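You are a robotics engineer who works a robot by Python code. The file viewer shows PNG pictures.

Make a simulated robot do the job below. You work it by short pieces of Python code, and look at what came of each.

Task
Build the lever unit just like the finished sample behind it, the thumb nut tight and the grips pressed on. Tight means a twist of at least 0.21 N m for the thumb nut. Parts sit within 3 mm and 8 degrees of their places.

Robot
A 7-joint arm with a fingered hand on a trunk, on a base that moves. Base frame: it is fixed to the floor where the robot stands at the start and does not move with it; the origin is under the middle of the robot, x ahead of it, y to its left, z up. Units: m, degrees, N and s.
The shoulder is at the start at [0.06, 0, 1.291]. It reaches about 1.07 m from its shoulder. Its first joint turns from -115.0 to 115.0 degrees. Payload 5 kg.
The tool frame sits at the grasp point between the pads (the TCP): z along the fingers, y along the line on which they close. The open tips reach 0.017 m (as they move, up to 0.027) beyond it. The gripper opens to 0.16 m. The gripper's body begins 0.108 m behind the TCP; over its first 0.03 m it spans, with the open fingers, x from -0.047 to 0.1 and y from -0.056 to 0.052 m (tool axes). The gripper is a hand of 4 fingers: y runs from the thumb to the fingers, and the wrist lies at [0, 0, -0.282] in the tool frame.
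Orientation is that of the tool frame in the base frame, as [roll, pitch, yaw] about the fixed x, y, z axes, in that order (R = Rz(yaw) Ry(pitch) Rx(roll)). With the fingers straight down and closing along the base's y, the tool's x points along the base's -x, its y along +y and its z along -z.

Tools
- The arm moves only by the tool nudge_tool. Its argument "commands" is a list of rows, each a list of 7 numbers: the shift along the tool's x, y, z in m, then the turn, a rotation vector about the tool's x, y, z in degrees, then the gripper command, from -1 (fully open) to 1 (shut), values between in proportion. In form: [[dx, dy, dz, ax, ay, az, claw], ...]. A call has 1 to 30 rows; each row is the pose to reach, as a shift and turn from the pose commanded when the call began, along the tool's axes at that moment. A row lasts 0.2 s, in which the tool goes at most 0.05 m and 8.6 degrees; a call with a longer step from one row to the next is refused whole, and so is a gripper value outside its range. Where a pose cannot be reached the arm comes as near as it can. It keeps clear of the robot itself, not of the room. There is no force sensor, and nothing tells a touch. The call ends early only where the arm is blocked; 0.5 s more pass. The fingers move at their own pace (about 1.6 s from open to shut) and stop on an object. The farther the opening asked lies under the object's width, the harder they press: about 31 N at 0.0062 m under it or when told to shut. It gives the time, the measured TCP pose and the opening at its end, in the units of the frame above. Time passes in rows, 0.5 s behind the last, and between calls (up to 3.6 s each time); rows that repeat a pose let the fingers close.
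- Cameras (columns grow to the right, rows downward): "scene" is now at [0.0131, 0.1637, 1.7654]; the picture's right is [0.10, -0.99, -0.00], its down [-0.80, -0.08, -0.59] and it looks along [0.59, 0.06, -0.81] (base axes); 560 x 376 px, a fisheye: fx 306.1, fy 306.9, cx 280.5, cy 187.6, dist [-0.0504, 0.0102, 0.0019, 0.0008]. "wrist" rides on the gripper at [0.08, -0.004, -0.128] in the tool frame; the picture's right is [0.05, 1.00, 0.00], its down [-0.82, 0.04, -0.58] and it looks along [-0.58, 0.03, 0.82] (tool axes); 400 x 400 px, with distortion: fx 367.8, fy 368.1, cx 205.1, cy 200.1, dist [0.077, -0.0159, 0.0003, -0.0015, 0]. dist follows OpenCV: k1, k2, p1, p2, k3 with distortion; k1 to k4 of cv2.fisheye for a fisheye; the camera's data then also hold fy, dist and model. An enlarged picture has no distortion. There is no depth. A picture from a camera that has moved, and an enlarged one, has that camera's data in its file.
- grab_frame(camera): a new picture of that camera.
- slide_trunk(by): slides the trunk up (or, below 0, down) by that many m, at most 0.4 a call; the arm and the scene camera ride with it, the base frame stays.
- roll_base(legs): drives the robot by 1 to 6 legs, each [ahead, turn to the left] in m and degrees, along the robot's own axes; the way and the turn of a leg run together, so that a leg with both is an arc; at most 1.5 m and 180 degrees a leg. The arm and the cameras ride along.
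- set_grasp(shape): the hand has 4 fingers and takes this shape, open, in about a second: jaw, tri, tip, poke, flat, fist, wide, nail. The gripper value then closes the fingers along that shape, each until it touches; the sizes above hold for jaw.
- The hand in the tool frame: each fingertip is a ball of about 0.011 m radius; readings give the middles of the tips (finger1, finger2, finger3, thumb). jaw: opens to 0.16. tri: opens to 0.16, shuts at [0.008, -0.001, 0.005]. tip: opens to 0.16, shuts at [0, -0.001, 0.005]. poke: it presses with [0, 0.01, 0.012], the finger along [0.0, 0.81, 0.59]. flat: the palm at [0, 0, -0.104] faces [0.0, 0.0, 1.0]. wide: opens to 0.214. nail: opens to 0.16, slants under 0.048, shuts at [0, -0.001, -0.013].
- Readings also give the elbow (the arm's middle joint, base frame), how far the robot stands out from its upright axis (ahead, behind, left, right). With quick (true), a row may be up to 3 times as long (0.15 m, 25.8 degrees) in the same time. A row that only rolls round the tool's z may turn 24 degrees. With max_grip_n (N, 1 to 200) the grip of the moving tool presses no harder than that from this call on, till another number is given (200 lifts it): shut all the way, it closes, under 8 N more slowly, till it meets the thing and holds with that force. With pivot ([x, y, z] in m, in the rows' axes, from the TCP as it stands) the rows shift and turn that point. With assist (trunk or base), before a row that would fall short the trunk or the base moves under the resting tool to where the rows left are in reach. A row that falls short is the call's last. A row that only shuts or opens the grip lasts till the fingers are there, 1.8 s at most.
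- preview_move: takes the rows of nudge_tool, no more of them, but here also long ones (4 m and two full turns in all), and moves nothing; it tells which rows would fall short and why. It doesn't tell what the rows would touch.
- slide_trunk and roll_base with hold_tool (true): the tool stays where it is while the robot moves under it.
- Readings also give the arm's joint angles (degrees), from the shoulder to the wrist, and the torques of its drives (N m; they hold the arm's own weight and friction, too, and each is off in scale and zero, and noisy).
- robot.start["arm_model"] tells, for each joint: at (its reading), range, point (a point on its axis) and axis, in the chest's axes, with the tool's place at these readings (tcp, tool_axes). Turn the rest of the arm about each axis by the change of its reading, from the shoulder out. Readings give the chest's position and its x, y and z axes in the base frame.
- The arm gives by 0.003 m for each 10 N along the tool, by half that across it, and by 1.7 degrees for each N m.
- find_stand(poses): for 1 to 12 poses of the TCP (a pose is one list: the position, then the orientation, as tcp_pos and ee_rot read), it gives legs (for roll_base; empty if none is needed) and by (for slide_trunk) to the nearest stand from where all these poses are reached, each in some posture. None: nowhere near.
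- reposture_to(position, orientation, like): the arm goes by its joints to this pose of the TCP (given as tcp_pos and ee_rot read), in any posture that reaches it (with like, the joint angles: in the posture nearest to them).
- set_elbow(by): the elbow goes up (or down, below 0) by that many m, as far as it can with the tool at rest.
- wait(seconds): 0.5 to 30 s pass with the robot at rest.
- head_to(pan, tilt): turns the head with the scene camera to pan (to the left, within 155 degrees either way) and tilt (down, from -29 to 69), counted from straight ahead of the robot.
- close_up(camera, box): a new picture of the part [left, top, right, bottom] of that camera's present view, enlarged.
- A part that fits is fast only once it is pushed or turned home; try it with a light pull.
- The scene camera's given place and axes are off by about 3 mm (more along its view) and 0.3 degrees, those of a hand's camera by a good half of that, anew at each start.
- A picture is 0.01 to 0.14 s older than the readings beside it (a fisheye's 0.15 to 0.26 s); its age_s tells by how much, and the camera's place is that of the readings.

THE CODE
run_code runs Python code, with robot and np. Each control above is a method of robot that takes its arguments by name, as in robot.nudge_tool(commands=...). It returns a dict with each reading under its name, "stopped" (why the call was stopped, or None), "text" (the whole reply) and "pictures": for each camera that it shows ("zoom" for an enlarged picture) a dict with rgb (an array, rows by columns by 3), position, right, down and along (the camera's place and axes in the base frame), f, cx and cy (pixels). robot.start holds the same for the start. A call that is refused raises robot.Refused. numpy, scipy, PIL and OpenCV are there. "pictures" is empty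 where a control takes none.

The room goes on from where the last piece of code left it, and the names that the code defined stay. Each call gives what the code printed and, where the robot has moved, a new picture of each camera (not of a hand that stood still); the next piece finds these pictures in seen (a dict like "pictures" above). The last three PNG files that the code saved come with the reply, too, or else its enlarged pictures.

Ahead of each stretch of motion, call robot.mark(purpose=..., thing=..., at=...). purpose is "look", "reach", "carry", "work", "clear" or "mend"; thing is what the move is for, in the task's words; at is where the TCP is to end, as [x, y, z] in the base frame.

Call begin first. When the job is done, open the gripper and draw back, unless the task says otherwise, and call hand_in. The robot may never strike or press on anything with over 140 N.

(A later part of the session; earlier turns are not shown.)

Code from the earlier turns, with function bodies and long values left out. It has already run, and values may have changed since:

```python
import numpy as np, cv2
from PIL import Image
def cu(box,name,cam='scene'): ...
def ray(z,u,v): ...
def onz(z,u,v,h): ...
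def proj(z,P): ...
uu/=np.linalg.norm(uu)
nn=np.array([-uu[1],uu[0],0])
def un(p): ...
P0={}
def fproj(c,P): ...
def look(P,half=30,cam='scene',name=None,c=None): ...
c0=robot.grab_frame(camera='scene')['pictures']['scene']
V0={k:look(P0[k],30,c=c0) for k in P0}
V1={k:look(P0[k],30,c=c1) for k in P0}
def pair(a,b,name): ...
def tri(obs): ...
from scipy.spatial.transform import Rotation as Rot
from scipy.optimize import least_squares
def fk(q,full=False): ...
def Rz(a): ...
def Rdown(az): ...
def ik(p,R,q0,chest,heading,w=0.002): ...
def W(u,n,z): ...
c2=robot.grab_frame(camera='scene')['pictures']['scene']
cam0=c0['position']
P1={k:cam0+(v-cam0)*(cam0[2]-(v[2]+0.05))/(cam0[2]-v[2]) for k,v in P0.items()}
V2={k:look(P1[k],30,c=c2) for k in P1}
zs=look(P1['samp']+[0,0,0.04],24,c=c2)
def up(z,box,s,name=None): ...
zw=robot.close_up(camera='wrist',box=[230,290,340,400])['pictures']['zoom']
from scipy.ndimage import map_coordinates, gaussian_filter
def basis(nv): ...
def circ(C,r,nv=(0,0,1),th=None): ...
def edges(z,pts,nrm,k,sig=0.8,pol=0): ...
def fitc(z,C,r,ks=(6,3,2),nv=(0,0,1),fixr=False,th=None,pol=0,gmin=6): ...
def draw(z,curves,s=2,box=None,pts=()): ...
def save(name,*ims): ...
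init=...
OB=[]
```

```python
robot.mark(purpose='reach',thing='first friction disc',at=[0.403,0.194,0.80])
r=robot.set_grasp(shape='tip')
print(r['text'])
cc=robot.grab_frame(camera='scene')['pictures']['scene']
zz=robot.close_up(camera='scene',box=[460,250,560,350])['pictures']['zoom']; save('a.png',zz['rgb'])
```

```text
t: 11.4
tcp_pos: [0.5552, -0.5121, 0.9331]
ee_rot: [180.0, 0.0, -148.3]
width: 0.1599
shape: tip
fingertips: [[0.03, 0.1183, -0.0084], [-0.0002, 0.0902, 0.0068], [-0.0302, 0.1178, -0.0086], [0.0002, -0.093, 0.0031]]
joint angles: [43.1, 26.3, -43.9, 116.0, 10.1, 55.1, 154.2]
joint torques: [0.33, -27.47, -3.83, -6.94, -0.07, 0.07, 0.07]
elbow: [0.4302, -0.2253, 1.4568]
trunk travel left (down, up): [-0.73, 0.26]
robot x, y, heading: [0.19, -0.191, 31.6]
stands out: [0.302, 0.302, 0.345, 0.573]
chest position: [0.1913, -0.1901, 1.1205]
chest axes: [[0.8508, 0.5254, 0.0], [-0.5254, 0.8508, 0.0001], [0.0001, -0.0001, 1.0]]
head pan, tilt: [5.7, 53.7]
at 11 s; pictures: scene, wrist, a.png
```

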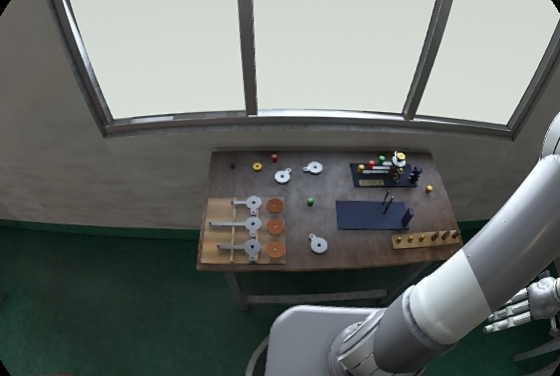

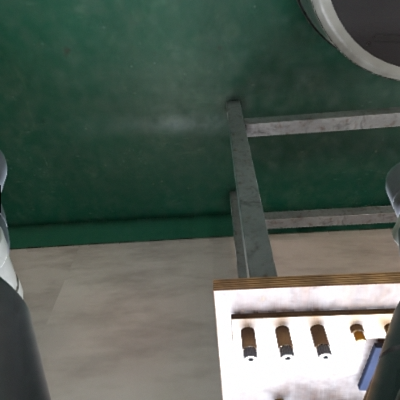

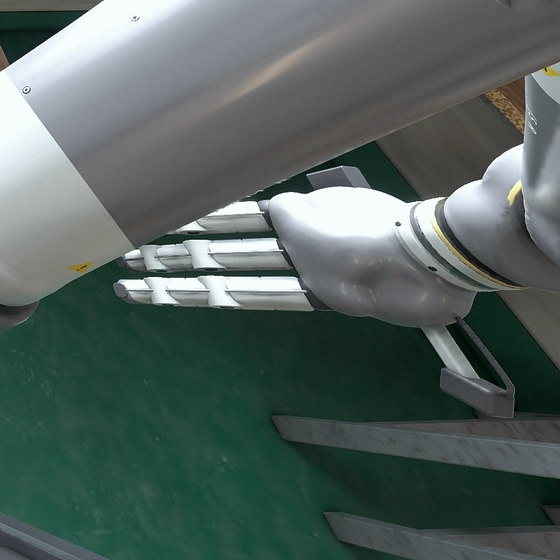

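```python
TW=np.column_stack([uu,nn,[0,0,1.]])   # table frame -> base frame
def Rof(psi,ax=0,ay=0):
    return Rdown(psi+90)@Rot.from_euler('y',ay,degrees=True).as_matrix()@Rot.from_euler('x',ax,degrees=True).as_matrix()
def meas(r):
    return TW.T@np.array(r['tcp_pos']), TW.T@Rot.from_euler('xyz',r['ee_rot'],degrees=True).as_matrix()
def psiof(R): return np.degrees(np.arctan2(R[1,1],R[0,1]))
class S: pass
S.r=r; p_,R_=meas(r)
S.x=np.r_[p_,psiof(R_)-360,0,0,0.16]; print(S.x)
S.log=[]
def plan(wps,vmax=0.045,wmax=8.2,ramp=2.0,x0=None):
    # wps: list of dicts (any of p,u,n,z,psi,ax,ay,w; r=corner radius in rows; v=speed on the leg)
    X=[(S.x if x0 is None else x0).copy()]; rad=[0]; vs=[]
    for w in wps:
        x=X[-1].copy()
        if 'p' in w: x[:3]=w['p']
        if 'd' in w: x[:3]+=w['d']
        for i,k in enumerate(['u','n','z','psi','ax','ay','w']):
            if k in w: x[i]=w[k]
        X.append(x); rad.append(w.get('r',0.03)); vs.append(w.get('v',vmax))
    pts=[X[0]]; vv=[]
    def seg(a,b,v,n=30):
        for t in np.linspace(0,1,n+1)[1:]: pts.append(a+(b-a)*t); vv.append(v)
    for i in range(1,len(X)):
        if i<len(X)-1 and rad[i]>0:
            L1=np.linalg.norm((X[i]-X[i-1])[:3])+1e-9; L2=np.linalg.norm((X[i+1]-X[i])[:3])+1e-9
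            a=X[i]+(X[i-1]-X[i])*min(rad[i]/L1,0.5); b=X[i]+(X[i+1]-X[i])*min(rad[i]/L2,0.5)
            seg(pts[-1],a,vs[i-1])
            for t in np.linspace(0,1,31)[1:]:
                pts.append((1-t)**2*a+2*t*(1-t)*X[i]+t*t*b); vv.append(vs[i-1]**(1-t)*vs[i]**t)
        else: seg(pts[-1],X[i],vs[i-1])
    pts=np.array(pts); d=np.diff(pts,axis=0)
    ds=np.maximum.reduce([np.linalg.norm(d[:,:3],axis=1)/np.array(vv),np.linalg.norm(d[:,3:6],axis=1)/wmax,np.abs(d[:,6])/0.02])+1e-9
    s=np.r_[0,np.cumsum(ds)]; L=s[-1]; ta=min(ramp,L); T=L+ta; N=max(1,int(np.ceil(T-1e-6)))
    t=np.arange(1,N+1)/N*T
    st=np.where(t<ta,t*t/(2*ta),np.where(t>T-ta,L-(T-t)**2/(2*ta),t-ta/2))
    return np.array([[np.interp(a,s,pts[:,j]) for j in range(7)] for a in st])
def torows(Xs,x0=None):
    x0=S.x if x0 is None else x0
    R0=Rof(*x0[3:6]); rows=[]; prev=np.zeros(3)
    for x in Xs:
        rv=Rot.from_matrix(R0.T@Rof(*x[3:6])).as_rotvec(degrees=True); a=np.linalg.norm(rv)
        if a>1e-6:
            rv=min([rv*(a+k*360)/a for k in (-1,0,1)],key=lambda c:np.linalg.norm(c-prev))
        prev=rv
        rows.append([float(v) for v in np.r_[R0.T@(x[:3]-x0[:3]),rv,np.clip(1-x[6]/0.08,-1,1)]])
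    return rows
def status(r):
    p,R=meas(r); e=Rot.from_matrix(R@Rof(*S.x[3:6]).T).as_rotvec(degrees=True)
    print('t',r['t'],'stop',r['stopped'],'cmd',S.x,'\n  meas-cmd mm',((p-S.x[:3])*1e3).round(1),'deg',e.round(2),'w',r['width'],'tips',r['fingertips'][1],r['fingertips'][3],'\n  q',r['joint angles'],'tau',r['joint torques'])
def run(Xs,quiet=False,**kw):
    Xs=np.atleast_2d(Xs)
    for i in range(0,len(Xs),30):
        part=Xs[i:i+30]
        r=robot.nudge_tool(commands=torows(part),**kw)
        S.x=part[-1].copy(); S.r=r; S.log.append((S.x.copy(),{k:v for k,v in r.items() if k!='pictures'}))
        if r['stopped']:
            print('STOPPED',r['text']); break
    if not quiet: status(r)
    return r
def go(*wps,vmax=0.045,ramp=2.0,**kw): return run(plan(wps,vmax=vmax,ramp=ramp),**kw)
def mark(purpose,thing,p): robot.mark(purpose=purpose,thing=thing,at=[float(v) for v in TW@np.array(p[:3],float)])
def toT(z,cam):
    z=dict(z)
    for k in ('position','right','down','along'): z[k]=TW.T@np.array(z[k],float)
    z['cam']=cam; z['tcp'],z['Rt']=meas(S.r); z['cmd']=S.x.copy(); z['raw']=(z['position'].copy(),np.column_stack([z['right'],z['down'],z['along']]))
    return cal(z)
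CAL={'wrist':np.zeros(6),'scene':np.zeros(6)}
def cal(z,e=None):
    e=CAL[z['cam']] if e is None else e
    p,R=z['raw']; R2=R@Rot.from_rotvec(e[3:]*1e-3).as_matrix()
    z['position']=p+R@e[:3]*1e-3; z['right'],z['down'],z['along']=R2.T
    return z
def frame(cam): return toT(robot.grab_frame(camera=cam)['pictures'][cam],cam)
def zoom(P,half=40,cam='wrist',c=None):
    if c is None: c=frame(cam)
    u,v=fproj(c,P); H,Wd=c['rgb'].shape[:2]
    u=np.clip(u,half,Wd-half); v=np.clip(v,half,H-half)
    return toT(robot.close_up(camera=cam,box=[int(round(u-half)),int(round(v-half)),int(round(u+half)),int(round(v+half))])['pictures']['zoom'],cam)
def full(): return toT(robot.close_up(camera='wrist',box=[0,0,400,400])['pictures']['zoom'],'wrist')
ZW0=toT(zw,'wrist')
X1=plan([dict(p=[0.62,0.49,0.94],psi=-90,w=0.10)])
print(len(X1)); print(robot.preview_move(commands=torows(X1))['text'])
X2=plan([dict(p=[0.37,0.54,0.94],psi=80,w=0.08)],x0=X1[-1]); X3=plan([dict(p=[0.095,0.436,0.85],psi=225,w=0.07)],x0=X2[-1]); print(len(X2),len(X3))
allX=np.vstack([X1,X2,X3])[::2]
print(robot.preview_move(commands=torows(np.vstack([X1[::3],X2[::3],X3[::3],X3[-1:]])))['text'])
```

```text
[   0.7456    0.1208    0.9331 -186.4075    0.        0.        0.16  ]
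14
every row is in reach
fingertips at the last pose, as now bent (base frame): [[0.693, -0.281, 0.949], [0.697, -0.24, 0.933], [0.656, -0.234, 0.949], [0.841, -0.127, 0.936]]
23 20
Traceback (most recent call last):
  File "code13", line 87, in <module>
    print(robot.preview_move(commands=torows(np.vstack([X1[::3],X2[::3],X3[::3],X3[-1:]])))['text'])
          ~~~~~~~~~~~~~~~~~~^^^^^^^^^^^^^^^^^^^^^^^^^^^^^^^^^^^^^^^^^^^^^^^^^^^^^^^^^^^^^^^
Refused: -409.42198556568957 is not a number from -400 to 400
at 11 s; pictures: scene, wrist
```

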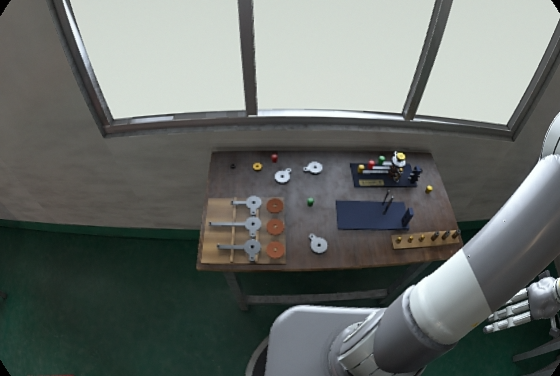

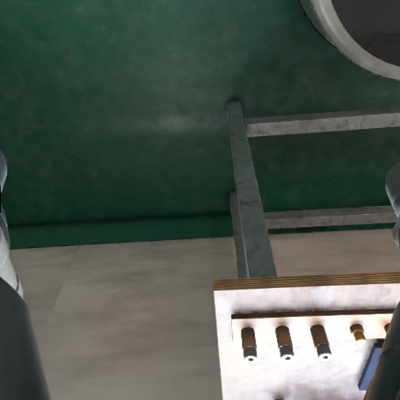

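```python
mark('reach','first friction disc',[0.62,0.49,0.94])
run(X1)
A=dict(full=full())
A['shaft']=zoom([0.447,0.556,0.86],45); A['post']=zoom([0.515,0.52,0.815],55); A['rack']=zoom([0.53,0.455,0.79],80)
save('a.png',draw(A['full'],[],2)); save('b.png',A['shaft']['rgb'],A['post']['rgb'],A['rack']['rgb'])
```

```text
t 14.7 stop None cmd [  0.62   0.49   0.94 -90.     0.     0.     0.1 ] 
  meas-cmd mm [-0.1 -1.  -0.8] deg [ 0.1  -0.1   0.19] w 0.102 tips [0.0, 0.0605, 0.0068] [-0.0001, -0.062, 0.0043] 
  q [20.7, 26.9, -17.1, 105.5, -5.3, 57.2, 115.6] tau [-0.11, -33.0, -1.75, -8.13, -0.06, 0.03, 0.17]
at 15 s; pictures: scene, wrist, a.png, b.png
```

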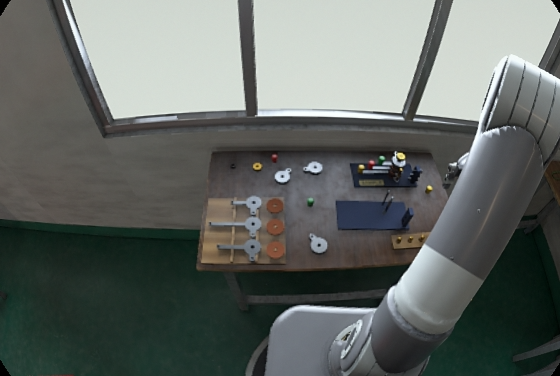

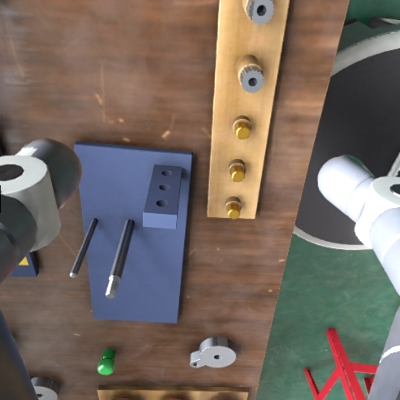

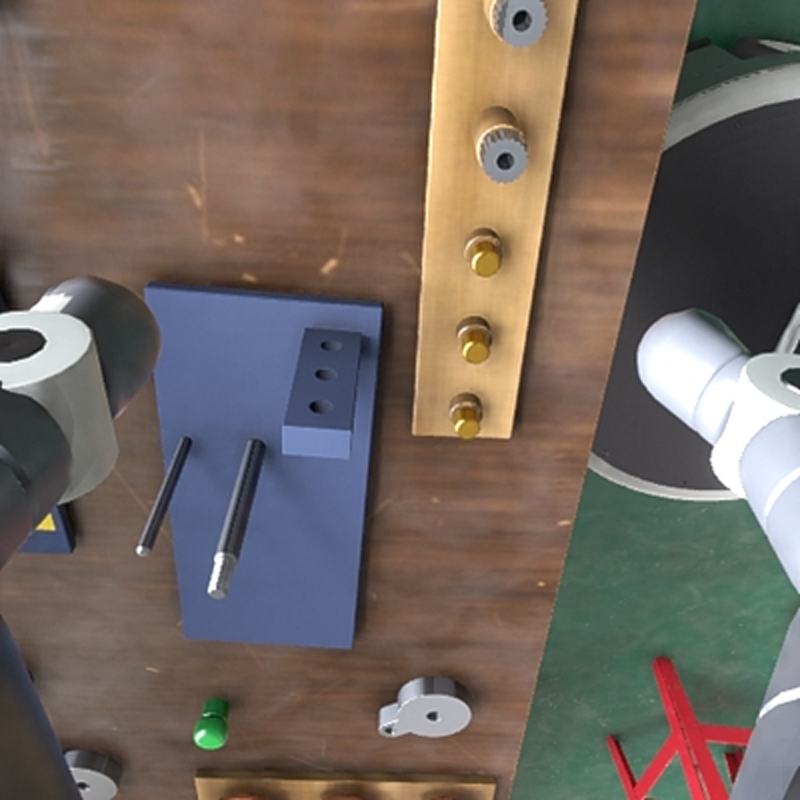

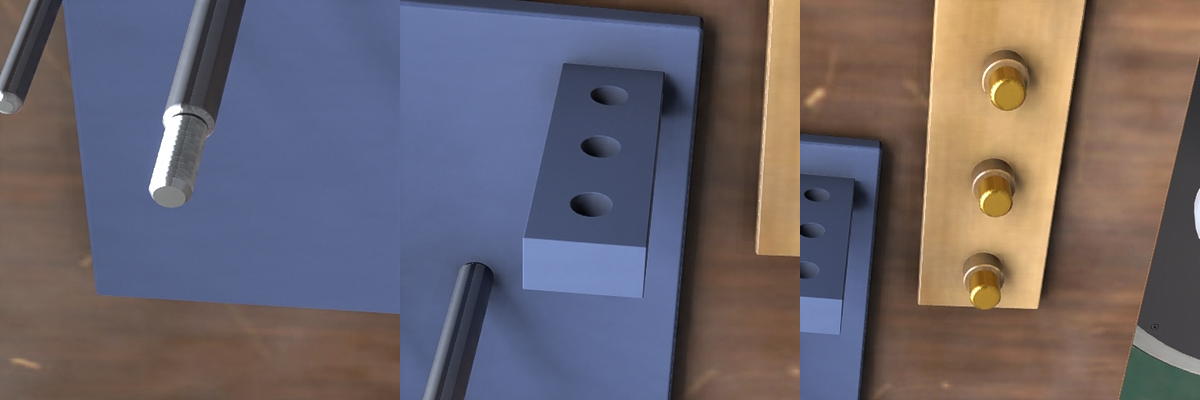

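```python
import time
def mosaic(n=4,F=None,region=(0,0,400,400)):
    t0=time.time(); tiles=[]
    w=(region[2]-region[0])/n; hgt=(region[3]-region[1])/n
    for i in range(n):
        for j in range(n):
            b=[region[0]+i*w-6,region[1]+j*hgt-6,region[0]+(i+1)*w+6,region[1]+(j+1)*hgt+6]
            b=[int(np.clip(round(v),0,400)) for v in b]
            tiles.append(robot.close_up(camera='wrist',box=b)['pictures']['zoom'])
    F=F or float(np.median([t['f'] for t in tiles]))
    lo=np.min([[-t['cx']/t['f'],-t['cy']/t['f']] for t in tiles],0); hi=np.max([[(399-t['cx'])/t['f'],(399-t['cy'])/t['f']] for t in tiles],0)
    Wd,H=np.ceil((hi-lo)*F).astype(int); cx,cy=-lo*F
    acc=np.zeros((H,Wd,3),np.float32); ws=np.zeros((H,Wd),np.float32)
    g=np.minimum(np.arange(400),399-np.arange(400)).astype(np.float32); wt=np.clip(np.minimum.outer(g,g),0.01,30)
    for t in tiles:
        s=F/t['f']; M=np.array([[s,0,cx-s*t['cx']],[0,s,cy-s*t['cy']]])
        wv=cv2.warpAffine(wt,M,(int(Wd),int(H)))
        acc+=cv2.warpAffine(t['rgb'].astype(np.float32),M,(int(Wd),int(H)),flags=cv2.INTER_CUBIC,borderMode=cv2.BORDER_REPLICATE)*wv[...,None]; ws+=wv
    z=dict(tiles[0]); z.update(rgb=np.clip(acc/np.maximum(ws,1e-6)[...,None],0,255).astype(np.uint8),f=F,cx=cx,cy=cy)
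    print('mosaic',Wd,H,round(F),round(time.time()-t0,1),'s')
    return toT(z,'wrist')
M1=mosaic(5)
save('a.png',cv2.resize(M1['rgb'],None,fx=0.6,fy=0.6,interpolation=cv2.INTER_AREA))
```

```text
mosaic 1739 1757 1616 8.8 s
at 15 s; pictures: a.png
```

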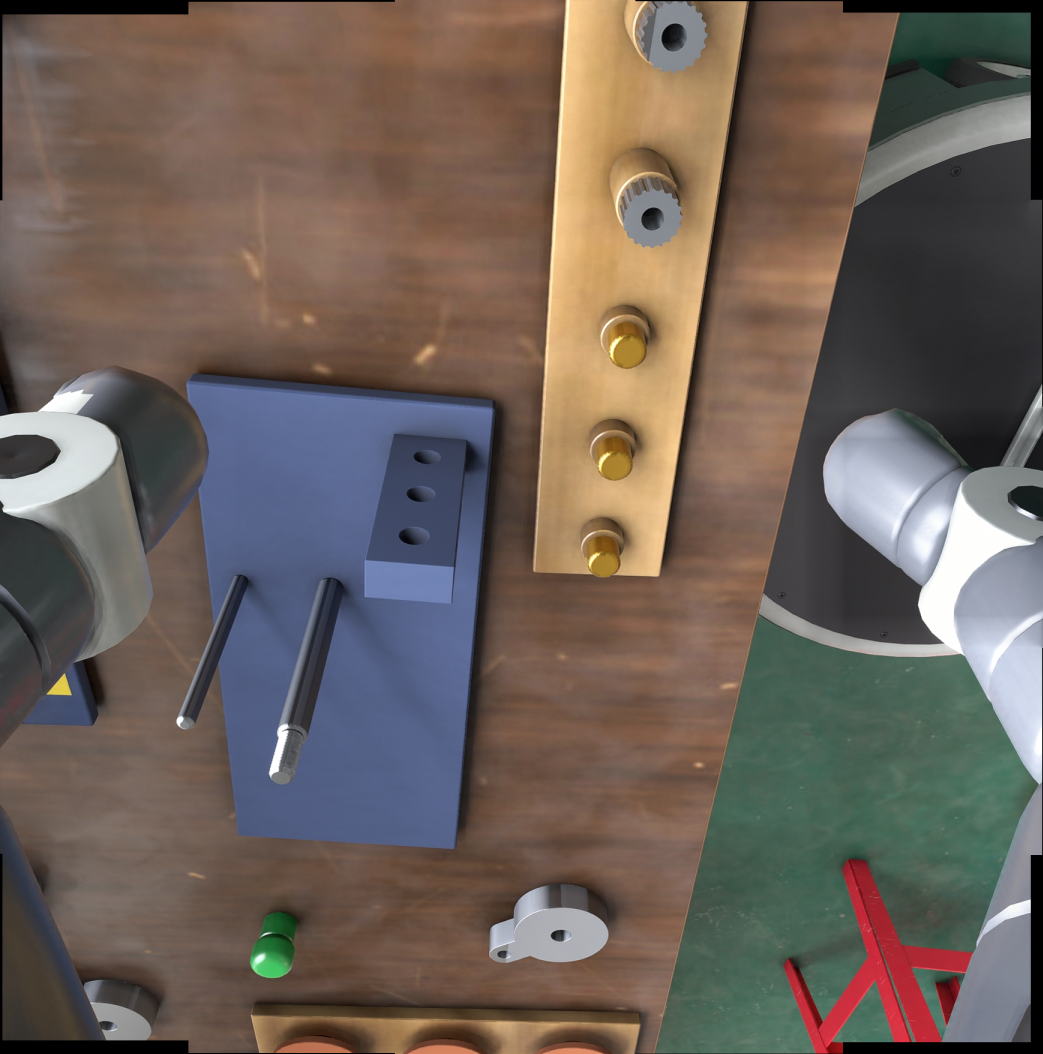

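```python
mark('reach','first friction disc',[0.37,0.54,0.93])
go(dict(p=[0.37,0.54,0.93],psi=108,w=0.10))
M2=mosaic(5)
save('a.png',cv2.resize(M2['rgb'],None,fx=0.6,fy=0.6,interpolation=cv2.INTER_AREA))
```

```text
t 20.6 stop None cmd [  0.37   0.54   0.93 108.     0.     0.     0.1 ] 
  meas-cmd mm [-1.1 -0.5  0.2] deg [-0.29 -0.09 -0.01] w 0.102 tips [0.0, 0.0605, 0.0068] [-0.0001, -0.062, 0.0043] 
  q [29.9, 21.0, 28.0, 118.5, -27.7, 51.0, -30.8] tau [0.26, -29.46, 0.94, -7.28, 0.06, -0.07, 0.09]
mosaic 1739 1757 1616 8.7 s
at 21 s; pictures: scene, wrist, a.png
```

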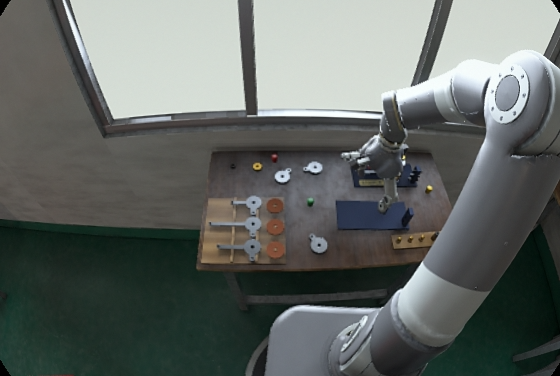

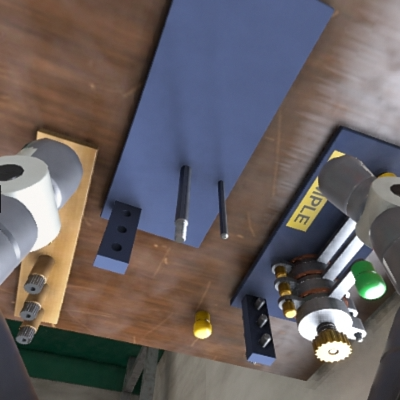

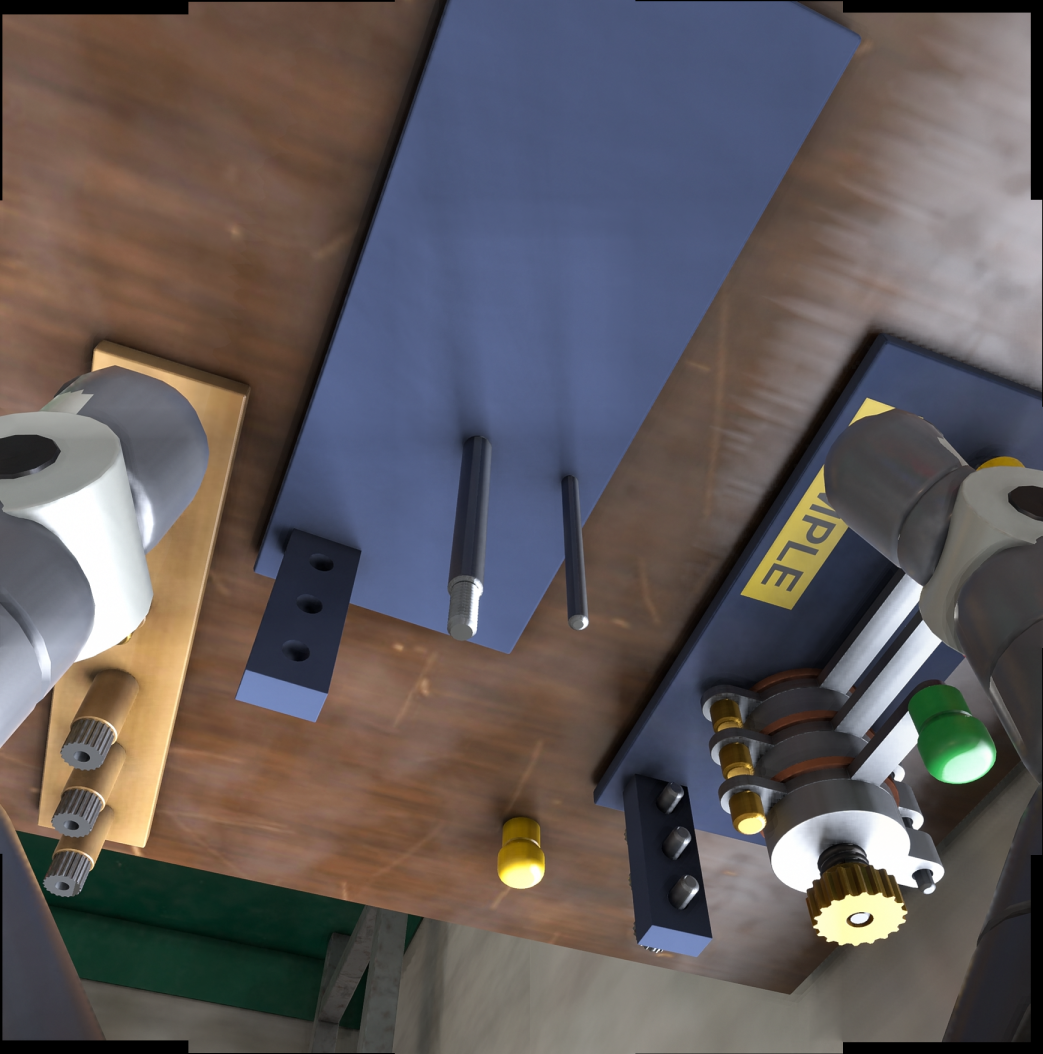

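```python
zs=toT(robot.close_up(camera='wrist',box=[240,235,385,380])['pictures']['zoom'],'wrist')
im=M2['rgb'][1050:1680,1000:1700][::-1,::-1]
save('a.png',cv2.resize(im,None,fx=1.7,fy=1.7,interpolation=cv2.INTER_CUBIC))
def crop(z,box,s=2,curves=(),pts=(),grid=0):
    x0,y0,x1,y1=[int(v) for v in box]; H,Wd=z['rgb'].shape[:2]
    x0,y0=max(x0,0),max(y0,0); x1,y1=min(x1,Wd),min(y1,H)
    zz=dict(z); zz['rgb']=z['rgb'][y0:y1,x0:x1]; zz['cx']=z['cx']-x0; zz['cy']=z['cy']-y0
    im=draw(zz,curves,s,None,pts)
    if grid:
        for x in range((x0//grid+1)*grid,x1,grid):
            X=int((x-x0+.5)*s-.5); cv2.line(im,(X,0),(X,8),(255,255,0),1); cv2.putText(im,str(x),(X-14,20),0,0.38,(255,255,0),1)
        for y in range((y0//grid+1)*grid,y1,grid):
            Y=int((y-y0+.5)*s-.5); cv2.line(im,(0,Y),(8,Y),(255,255,0),1); cv2.putText(im,str(y),(10,Y+4),0,0.38,(255,255,0),1)
    return im
def around(z,P,half,s=2,**kw):
    u,v=proj(z,P); return crop(z,(u-half,v-half,u+half,v+half),s,**kw)
save('b.png',crop(M1,(280,600,860,1330),1.5,grid=50))
save('c.png',crop(M2,(380,700,1020,1230),1.8,grid=50))
```

```text
at 21 s; pictures: a.png, b.png, c.png
```

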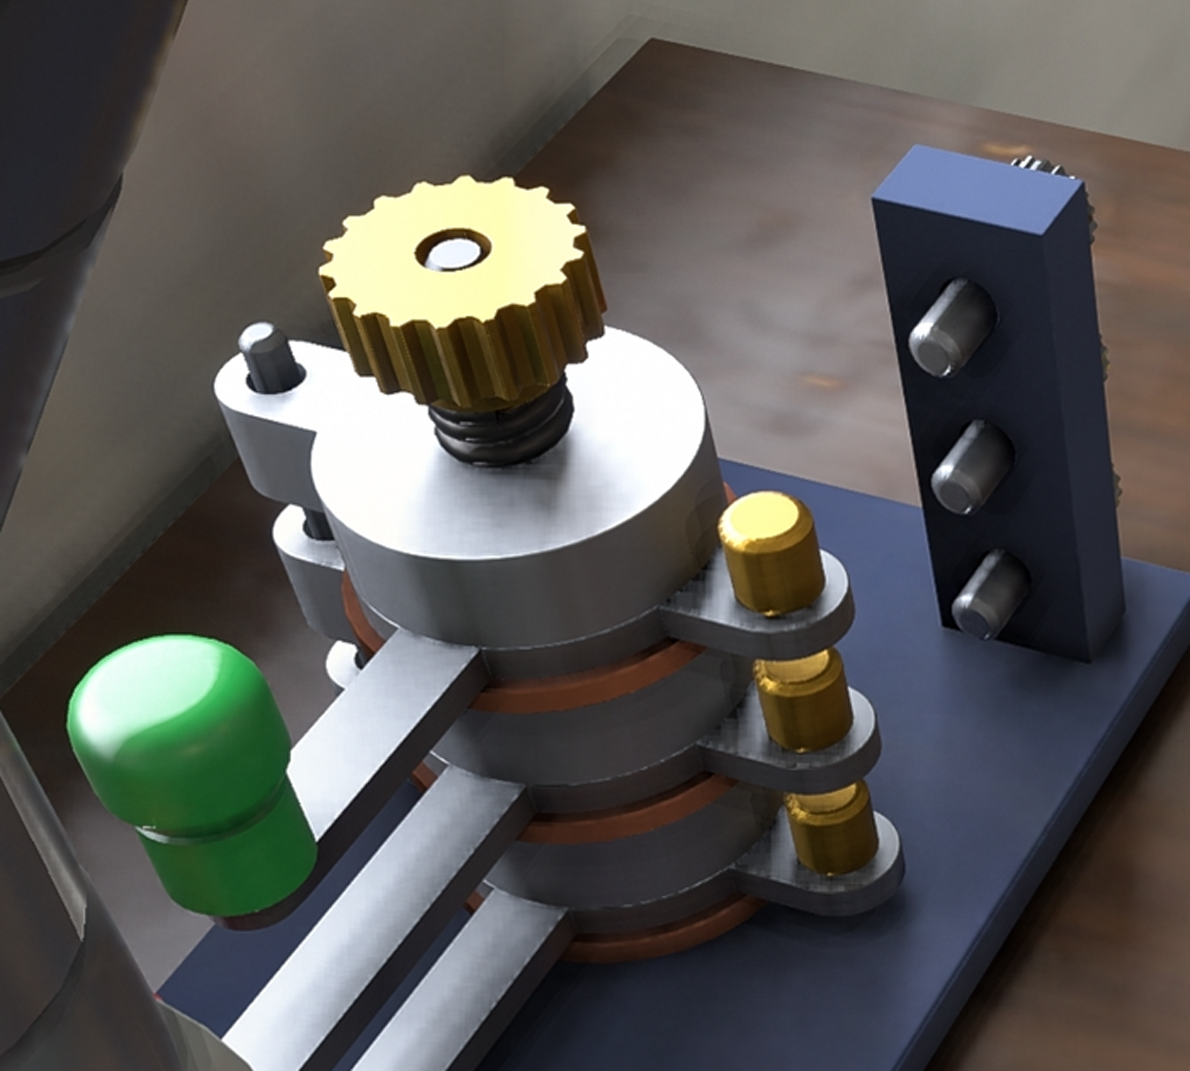

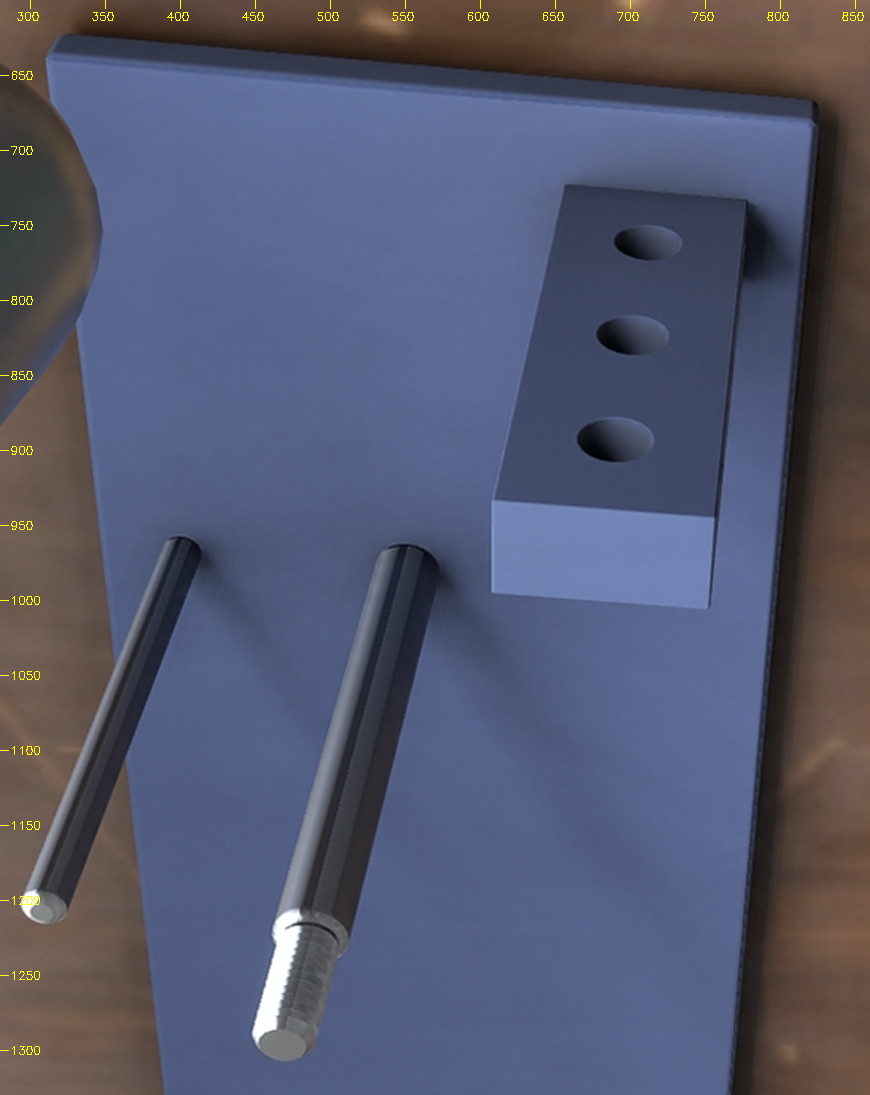

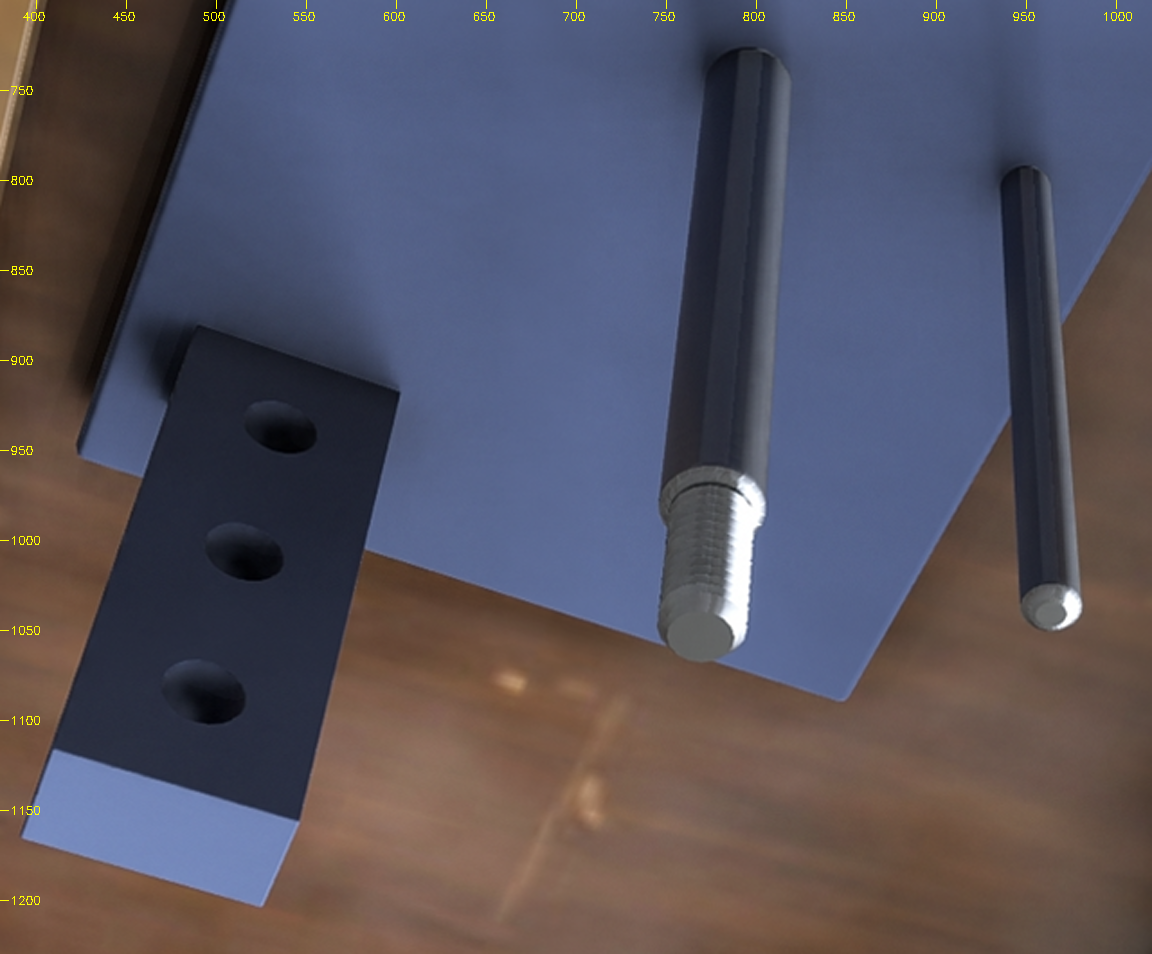

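```python
def px(x,y,x0,y0,s): return ((x+.5)/s-.5+x0,(y+.5)/s-.5+y0)
a=lambda x,y:(M1,*px(x,y,280,600,1.5)); b=lambda x,y:(M2,*px(x,y,380,700,1.8))
a6=lambda x,y:(M1,*px(x,y,0,0,.6)); b6=lambda x,y:(M2,*px(x,y,0,0,.6))
FE={'shaft':[a(282,1045),b(699,636)],'guide':[a(42,913),b(1050,614)],
'p++':[a(492,500),b(262,907)],'p+-':[a(714,517),b(21,837)],'p--':[a(709,608),b(54,748)],'p-+':[a(492,592),b(299,821)],
'a1':[a6(652.5,218),b6(83,756)],'a2':[a6(673.5,37),b6(74,824)],'pl++':[a(47,58),b(845,700)],'pl+-':[a(816,124),b(79,455)],'pl-+':[a6(237,834),b6(860,39)],'rk-+':[a6(533,572),b6(248,394)],'rk--':[a6(659,576),b6(95,349)]}
for k,o in FE.items():
    P,e=tri(o); print(k,P,e)
```

```text
shaft [0.4573 0.5574 0.8675] [array([ 8.9, -1.1]), array([9.3, 4.8])]
guide [0.459  0.5921 0.8486] [array([ 8.6, -1.7]), array([8.1, 4.9])]
p++ [0.5276 0.5314 0.8464] [array([9. , 0.1]), array([7.7, 3.1])]
p+- [0.5264 0.5059 0.8463] [array([9.1, 0.7]), array([8.4, 2.6])]
p-- [0.5127 0.5064 0.8463] [array([8.2, 0.6]), array([8.1, 2.5])]
p-+ [0.5139 0.532  0.8464] [array([8.9, 0. ]), array([8. , 3.3])]
a1 [0.6182 0.4563 0.8093] [array([7.7, 1.2]), array([5.9, 0.8])]
a2 [0.6618 0.457  0.8089] [array([7.1, 0.9]), array([4.6, 0.5])]
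pl++ [0.543  0.6008 0.7725] [array([ 8.6, -0.5]), array([6.1, 3.5])]
pl+- [0.5383 0.4968 0.7724] [array([6.9, 0.7]), array([6.4, 2. ])]
pl-+ [0.3013 0.6119 0.7721] [array([ 7.5, -1.4]), array([11.8,  6.3])]
rk-+ [0.4665 0.4794 0.7702] [array([5.5, 0.8]), array([6.7, 2.1])]
rk-- [0.4676 0.4301 0.7709] [array([5.8, 1.5]), array([7.8, 1.9])]
at 21 s; pictures: none, as the robot has not moved
```

```python
d3=TW.T@np.array([0.4032,0.1936,0.787]); print(d3)
mark('reach','first friction disc',[d3[0],d3[1]+0.003,0.835])
go(dict(p=[d3[0]+0.01,d3[1]+0.005,0.88],psi=220,w=0.068,r=0.04),dict(p=[d3[0],d3[1]+0.003,0.835],psi=225))
print(S.r['fingertips'])
M3=mosaic(5)
save('a.png',cv2.resize(M3['rgb'],None,fx=0.6,fy=0.6,interpolation=cv2.INTER_AREA))
zc3=zoom([d3[0],d3[1],0.85],45,'scene'); save('b.png',draw(zc3,[],2))
```

```text
[0.0965 0.4367 0.787 ]
t 24.5 stop None cmd [  0.0965   0.4397   0.835  225.       0.       0.       0.068 ] 
  meas-cmd mm [ 0.9 -0.2  1.3] deg [-0.   -0.14 -0.01] w 0.0682 tips [0.0005, 0.0443, 0.0058] [0.0, -0.0474, 0.0037] 
  q [7.5, 32.5, 45.8, 131.9, -55.5, 38.0, -77.0] tau [0.22, -25.88, 2.69, -4.47, 0.13, 0.01, 0.07]
[[0.0296, 0.1232, -0.0148], [0.0005, 0.0443, 0.0058], [-0.0297, 0.1235, -0.016], [0.0, -0.0474, 0.0037]]
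mosaic 1739 1757 1616 8.8 s
at 24 s; pictures: scene, wrist, a.png, b.png
```

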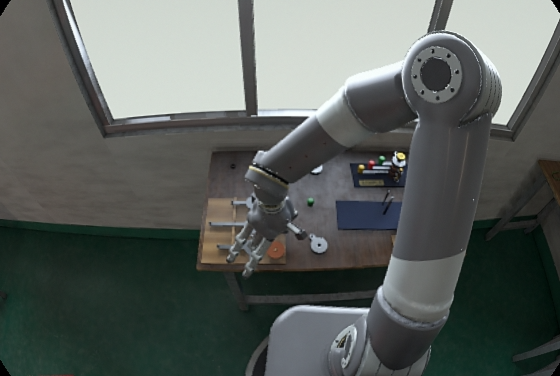

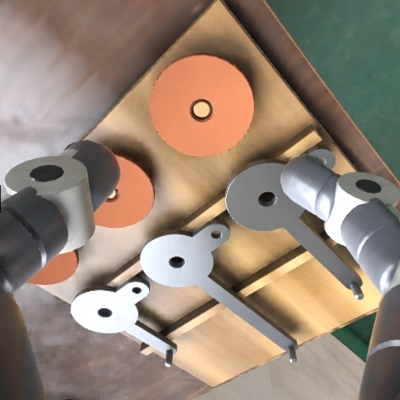

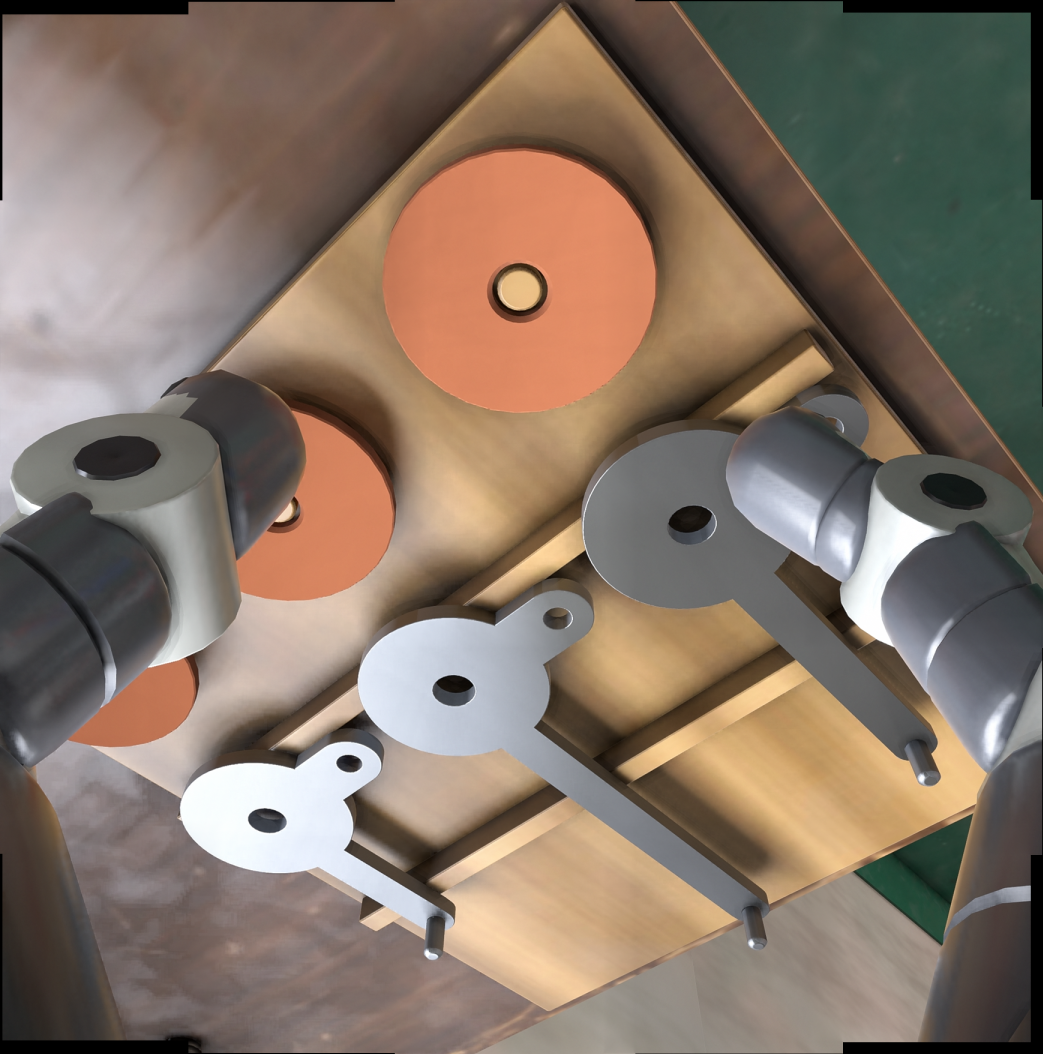

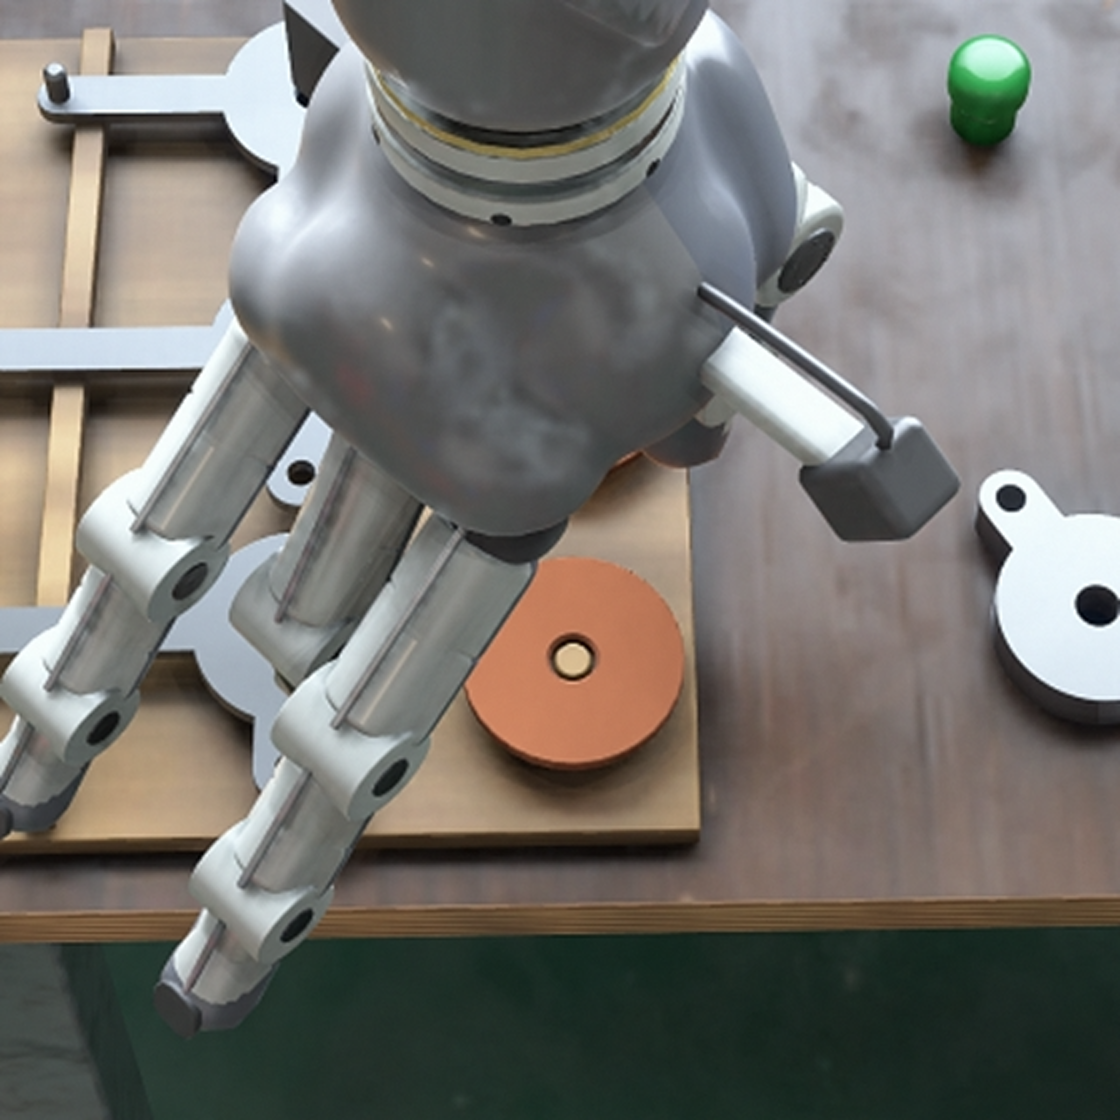

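```python
r_keep=S.r
V2T={k:toT(v,'scene') for k,v in V2.items()}
OBS=[]  # (point id, view id, cam dict, u, v, k(=r/range or None), sigma px)
def addp(pid,vid,z,u,v,sig=1.0): OBS.append((pid,vid,z,u,v,None,sig))
def addc(pid,vid,z,C,r0,ks=(14,8,4,2),th=None,sig=0.6,pol=0):
    Cc,rr,q=fitc(z,C,r0,ks=ks,th=th,pol=pol); u,v=proj(z,Cc); OBS.append((pid,vid,z,u,v,rr/np.linalg.norm(Cc-z['position']),sig)); print(pid,vid,Cc,round(rr,5),round(q,2)); return Cc,rr
for k,o in FE.items():
    for z,u,v in o: addp(k,'M1' if z is M1 else 'M2',z,u,v,1.0 if k[:2] in('sh','gu','p+','p-') else 2.5)
for k,(v,a_,b_,hz,r0) in init.items():
    addc(k,'V2',V2T[k],onz(V2T[v],a_,b_,hz),{'d':.027,'l':.025,'s':.025,'n':.0145}[k[0]],sig=0.3)
cv=[]
for k,(x,y,r0) in dict(d3=(519,290,.027),lm=(692,524,.025),ll=(454,690,.025),ls=(267,819,.025)).items():
    C=onz(M3,x/.6,y/.6,0.782); Cc,rr=addc(k,'M3',M3,C,r0,ks=(10,6,3)); cv.append(circ(Cc,rr))
C=onz(M1,561/.6,935/.6,0.778); Cc,rr=addc('sp3','M1',M1,C,.025,ks=(5,3,2)); c1_=circ(Cc,rr)
save('a.png',crop(M3,(280,200,1500,1500),0.9,curves=cv)); save('b.png',around(M1,Cc,130,3,curves=[c1_]))
save('c.png',crop(V2T['shaft'],(220,90,540,400),3.4,grid=20))
```

```text
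d1 V2 [0.0952 0.5892 0.787 ] 0.02685 0.93
d2 V2 [0.0959 0.513  0.787 ] 0.02682 0.91
d3 V2 [0.0965 0.4367 0.787 ] 0.02679 0.98
ls V2 [0.0277 0.6022 0.785 ] 0.02498 0.83
ll V2 [0.0283 0.5246 0.785 ] 0.02497 0.82
lm V2 [0.029 0.447 0.785] 0.02502 0.82
sp2 V2 [0.1206 0.7082 0.783 ] 0.02483 0.91
sp1 V2 [0.2357 0.7482 0.783 ] 0.02482 0.91
sp3 V2 [0.2248 0.4508 0.783 ] 0.02475 0.91
nut V2 [0.0345 0.7527 0.785 ] 0.01451 0.6
d3 M3 [0.1031 0.4369 0.782 ] 0.02662 0.71
lm M3 [0.0356 0.4449 0.782 ] 0.02485 0.5
ll M3 [0.0346 0.5223 0.782 ] 0.02483 0.81
ls M3 [0.0336 0.5995 0.782 ] 0.02484 0.81
sp3 M1 [0.2339 0.4529 0.778 ] 0.02475 0.75
at 24 s; pictures: a.png, b.png, c.png
```

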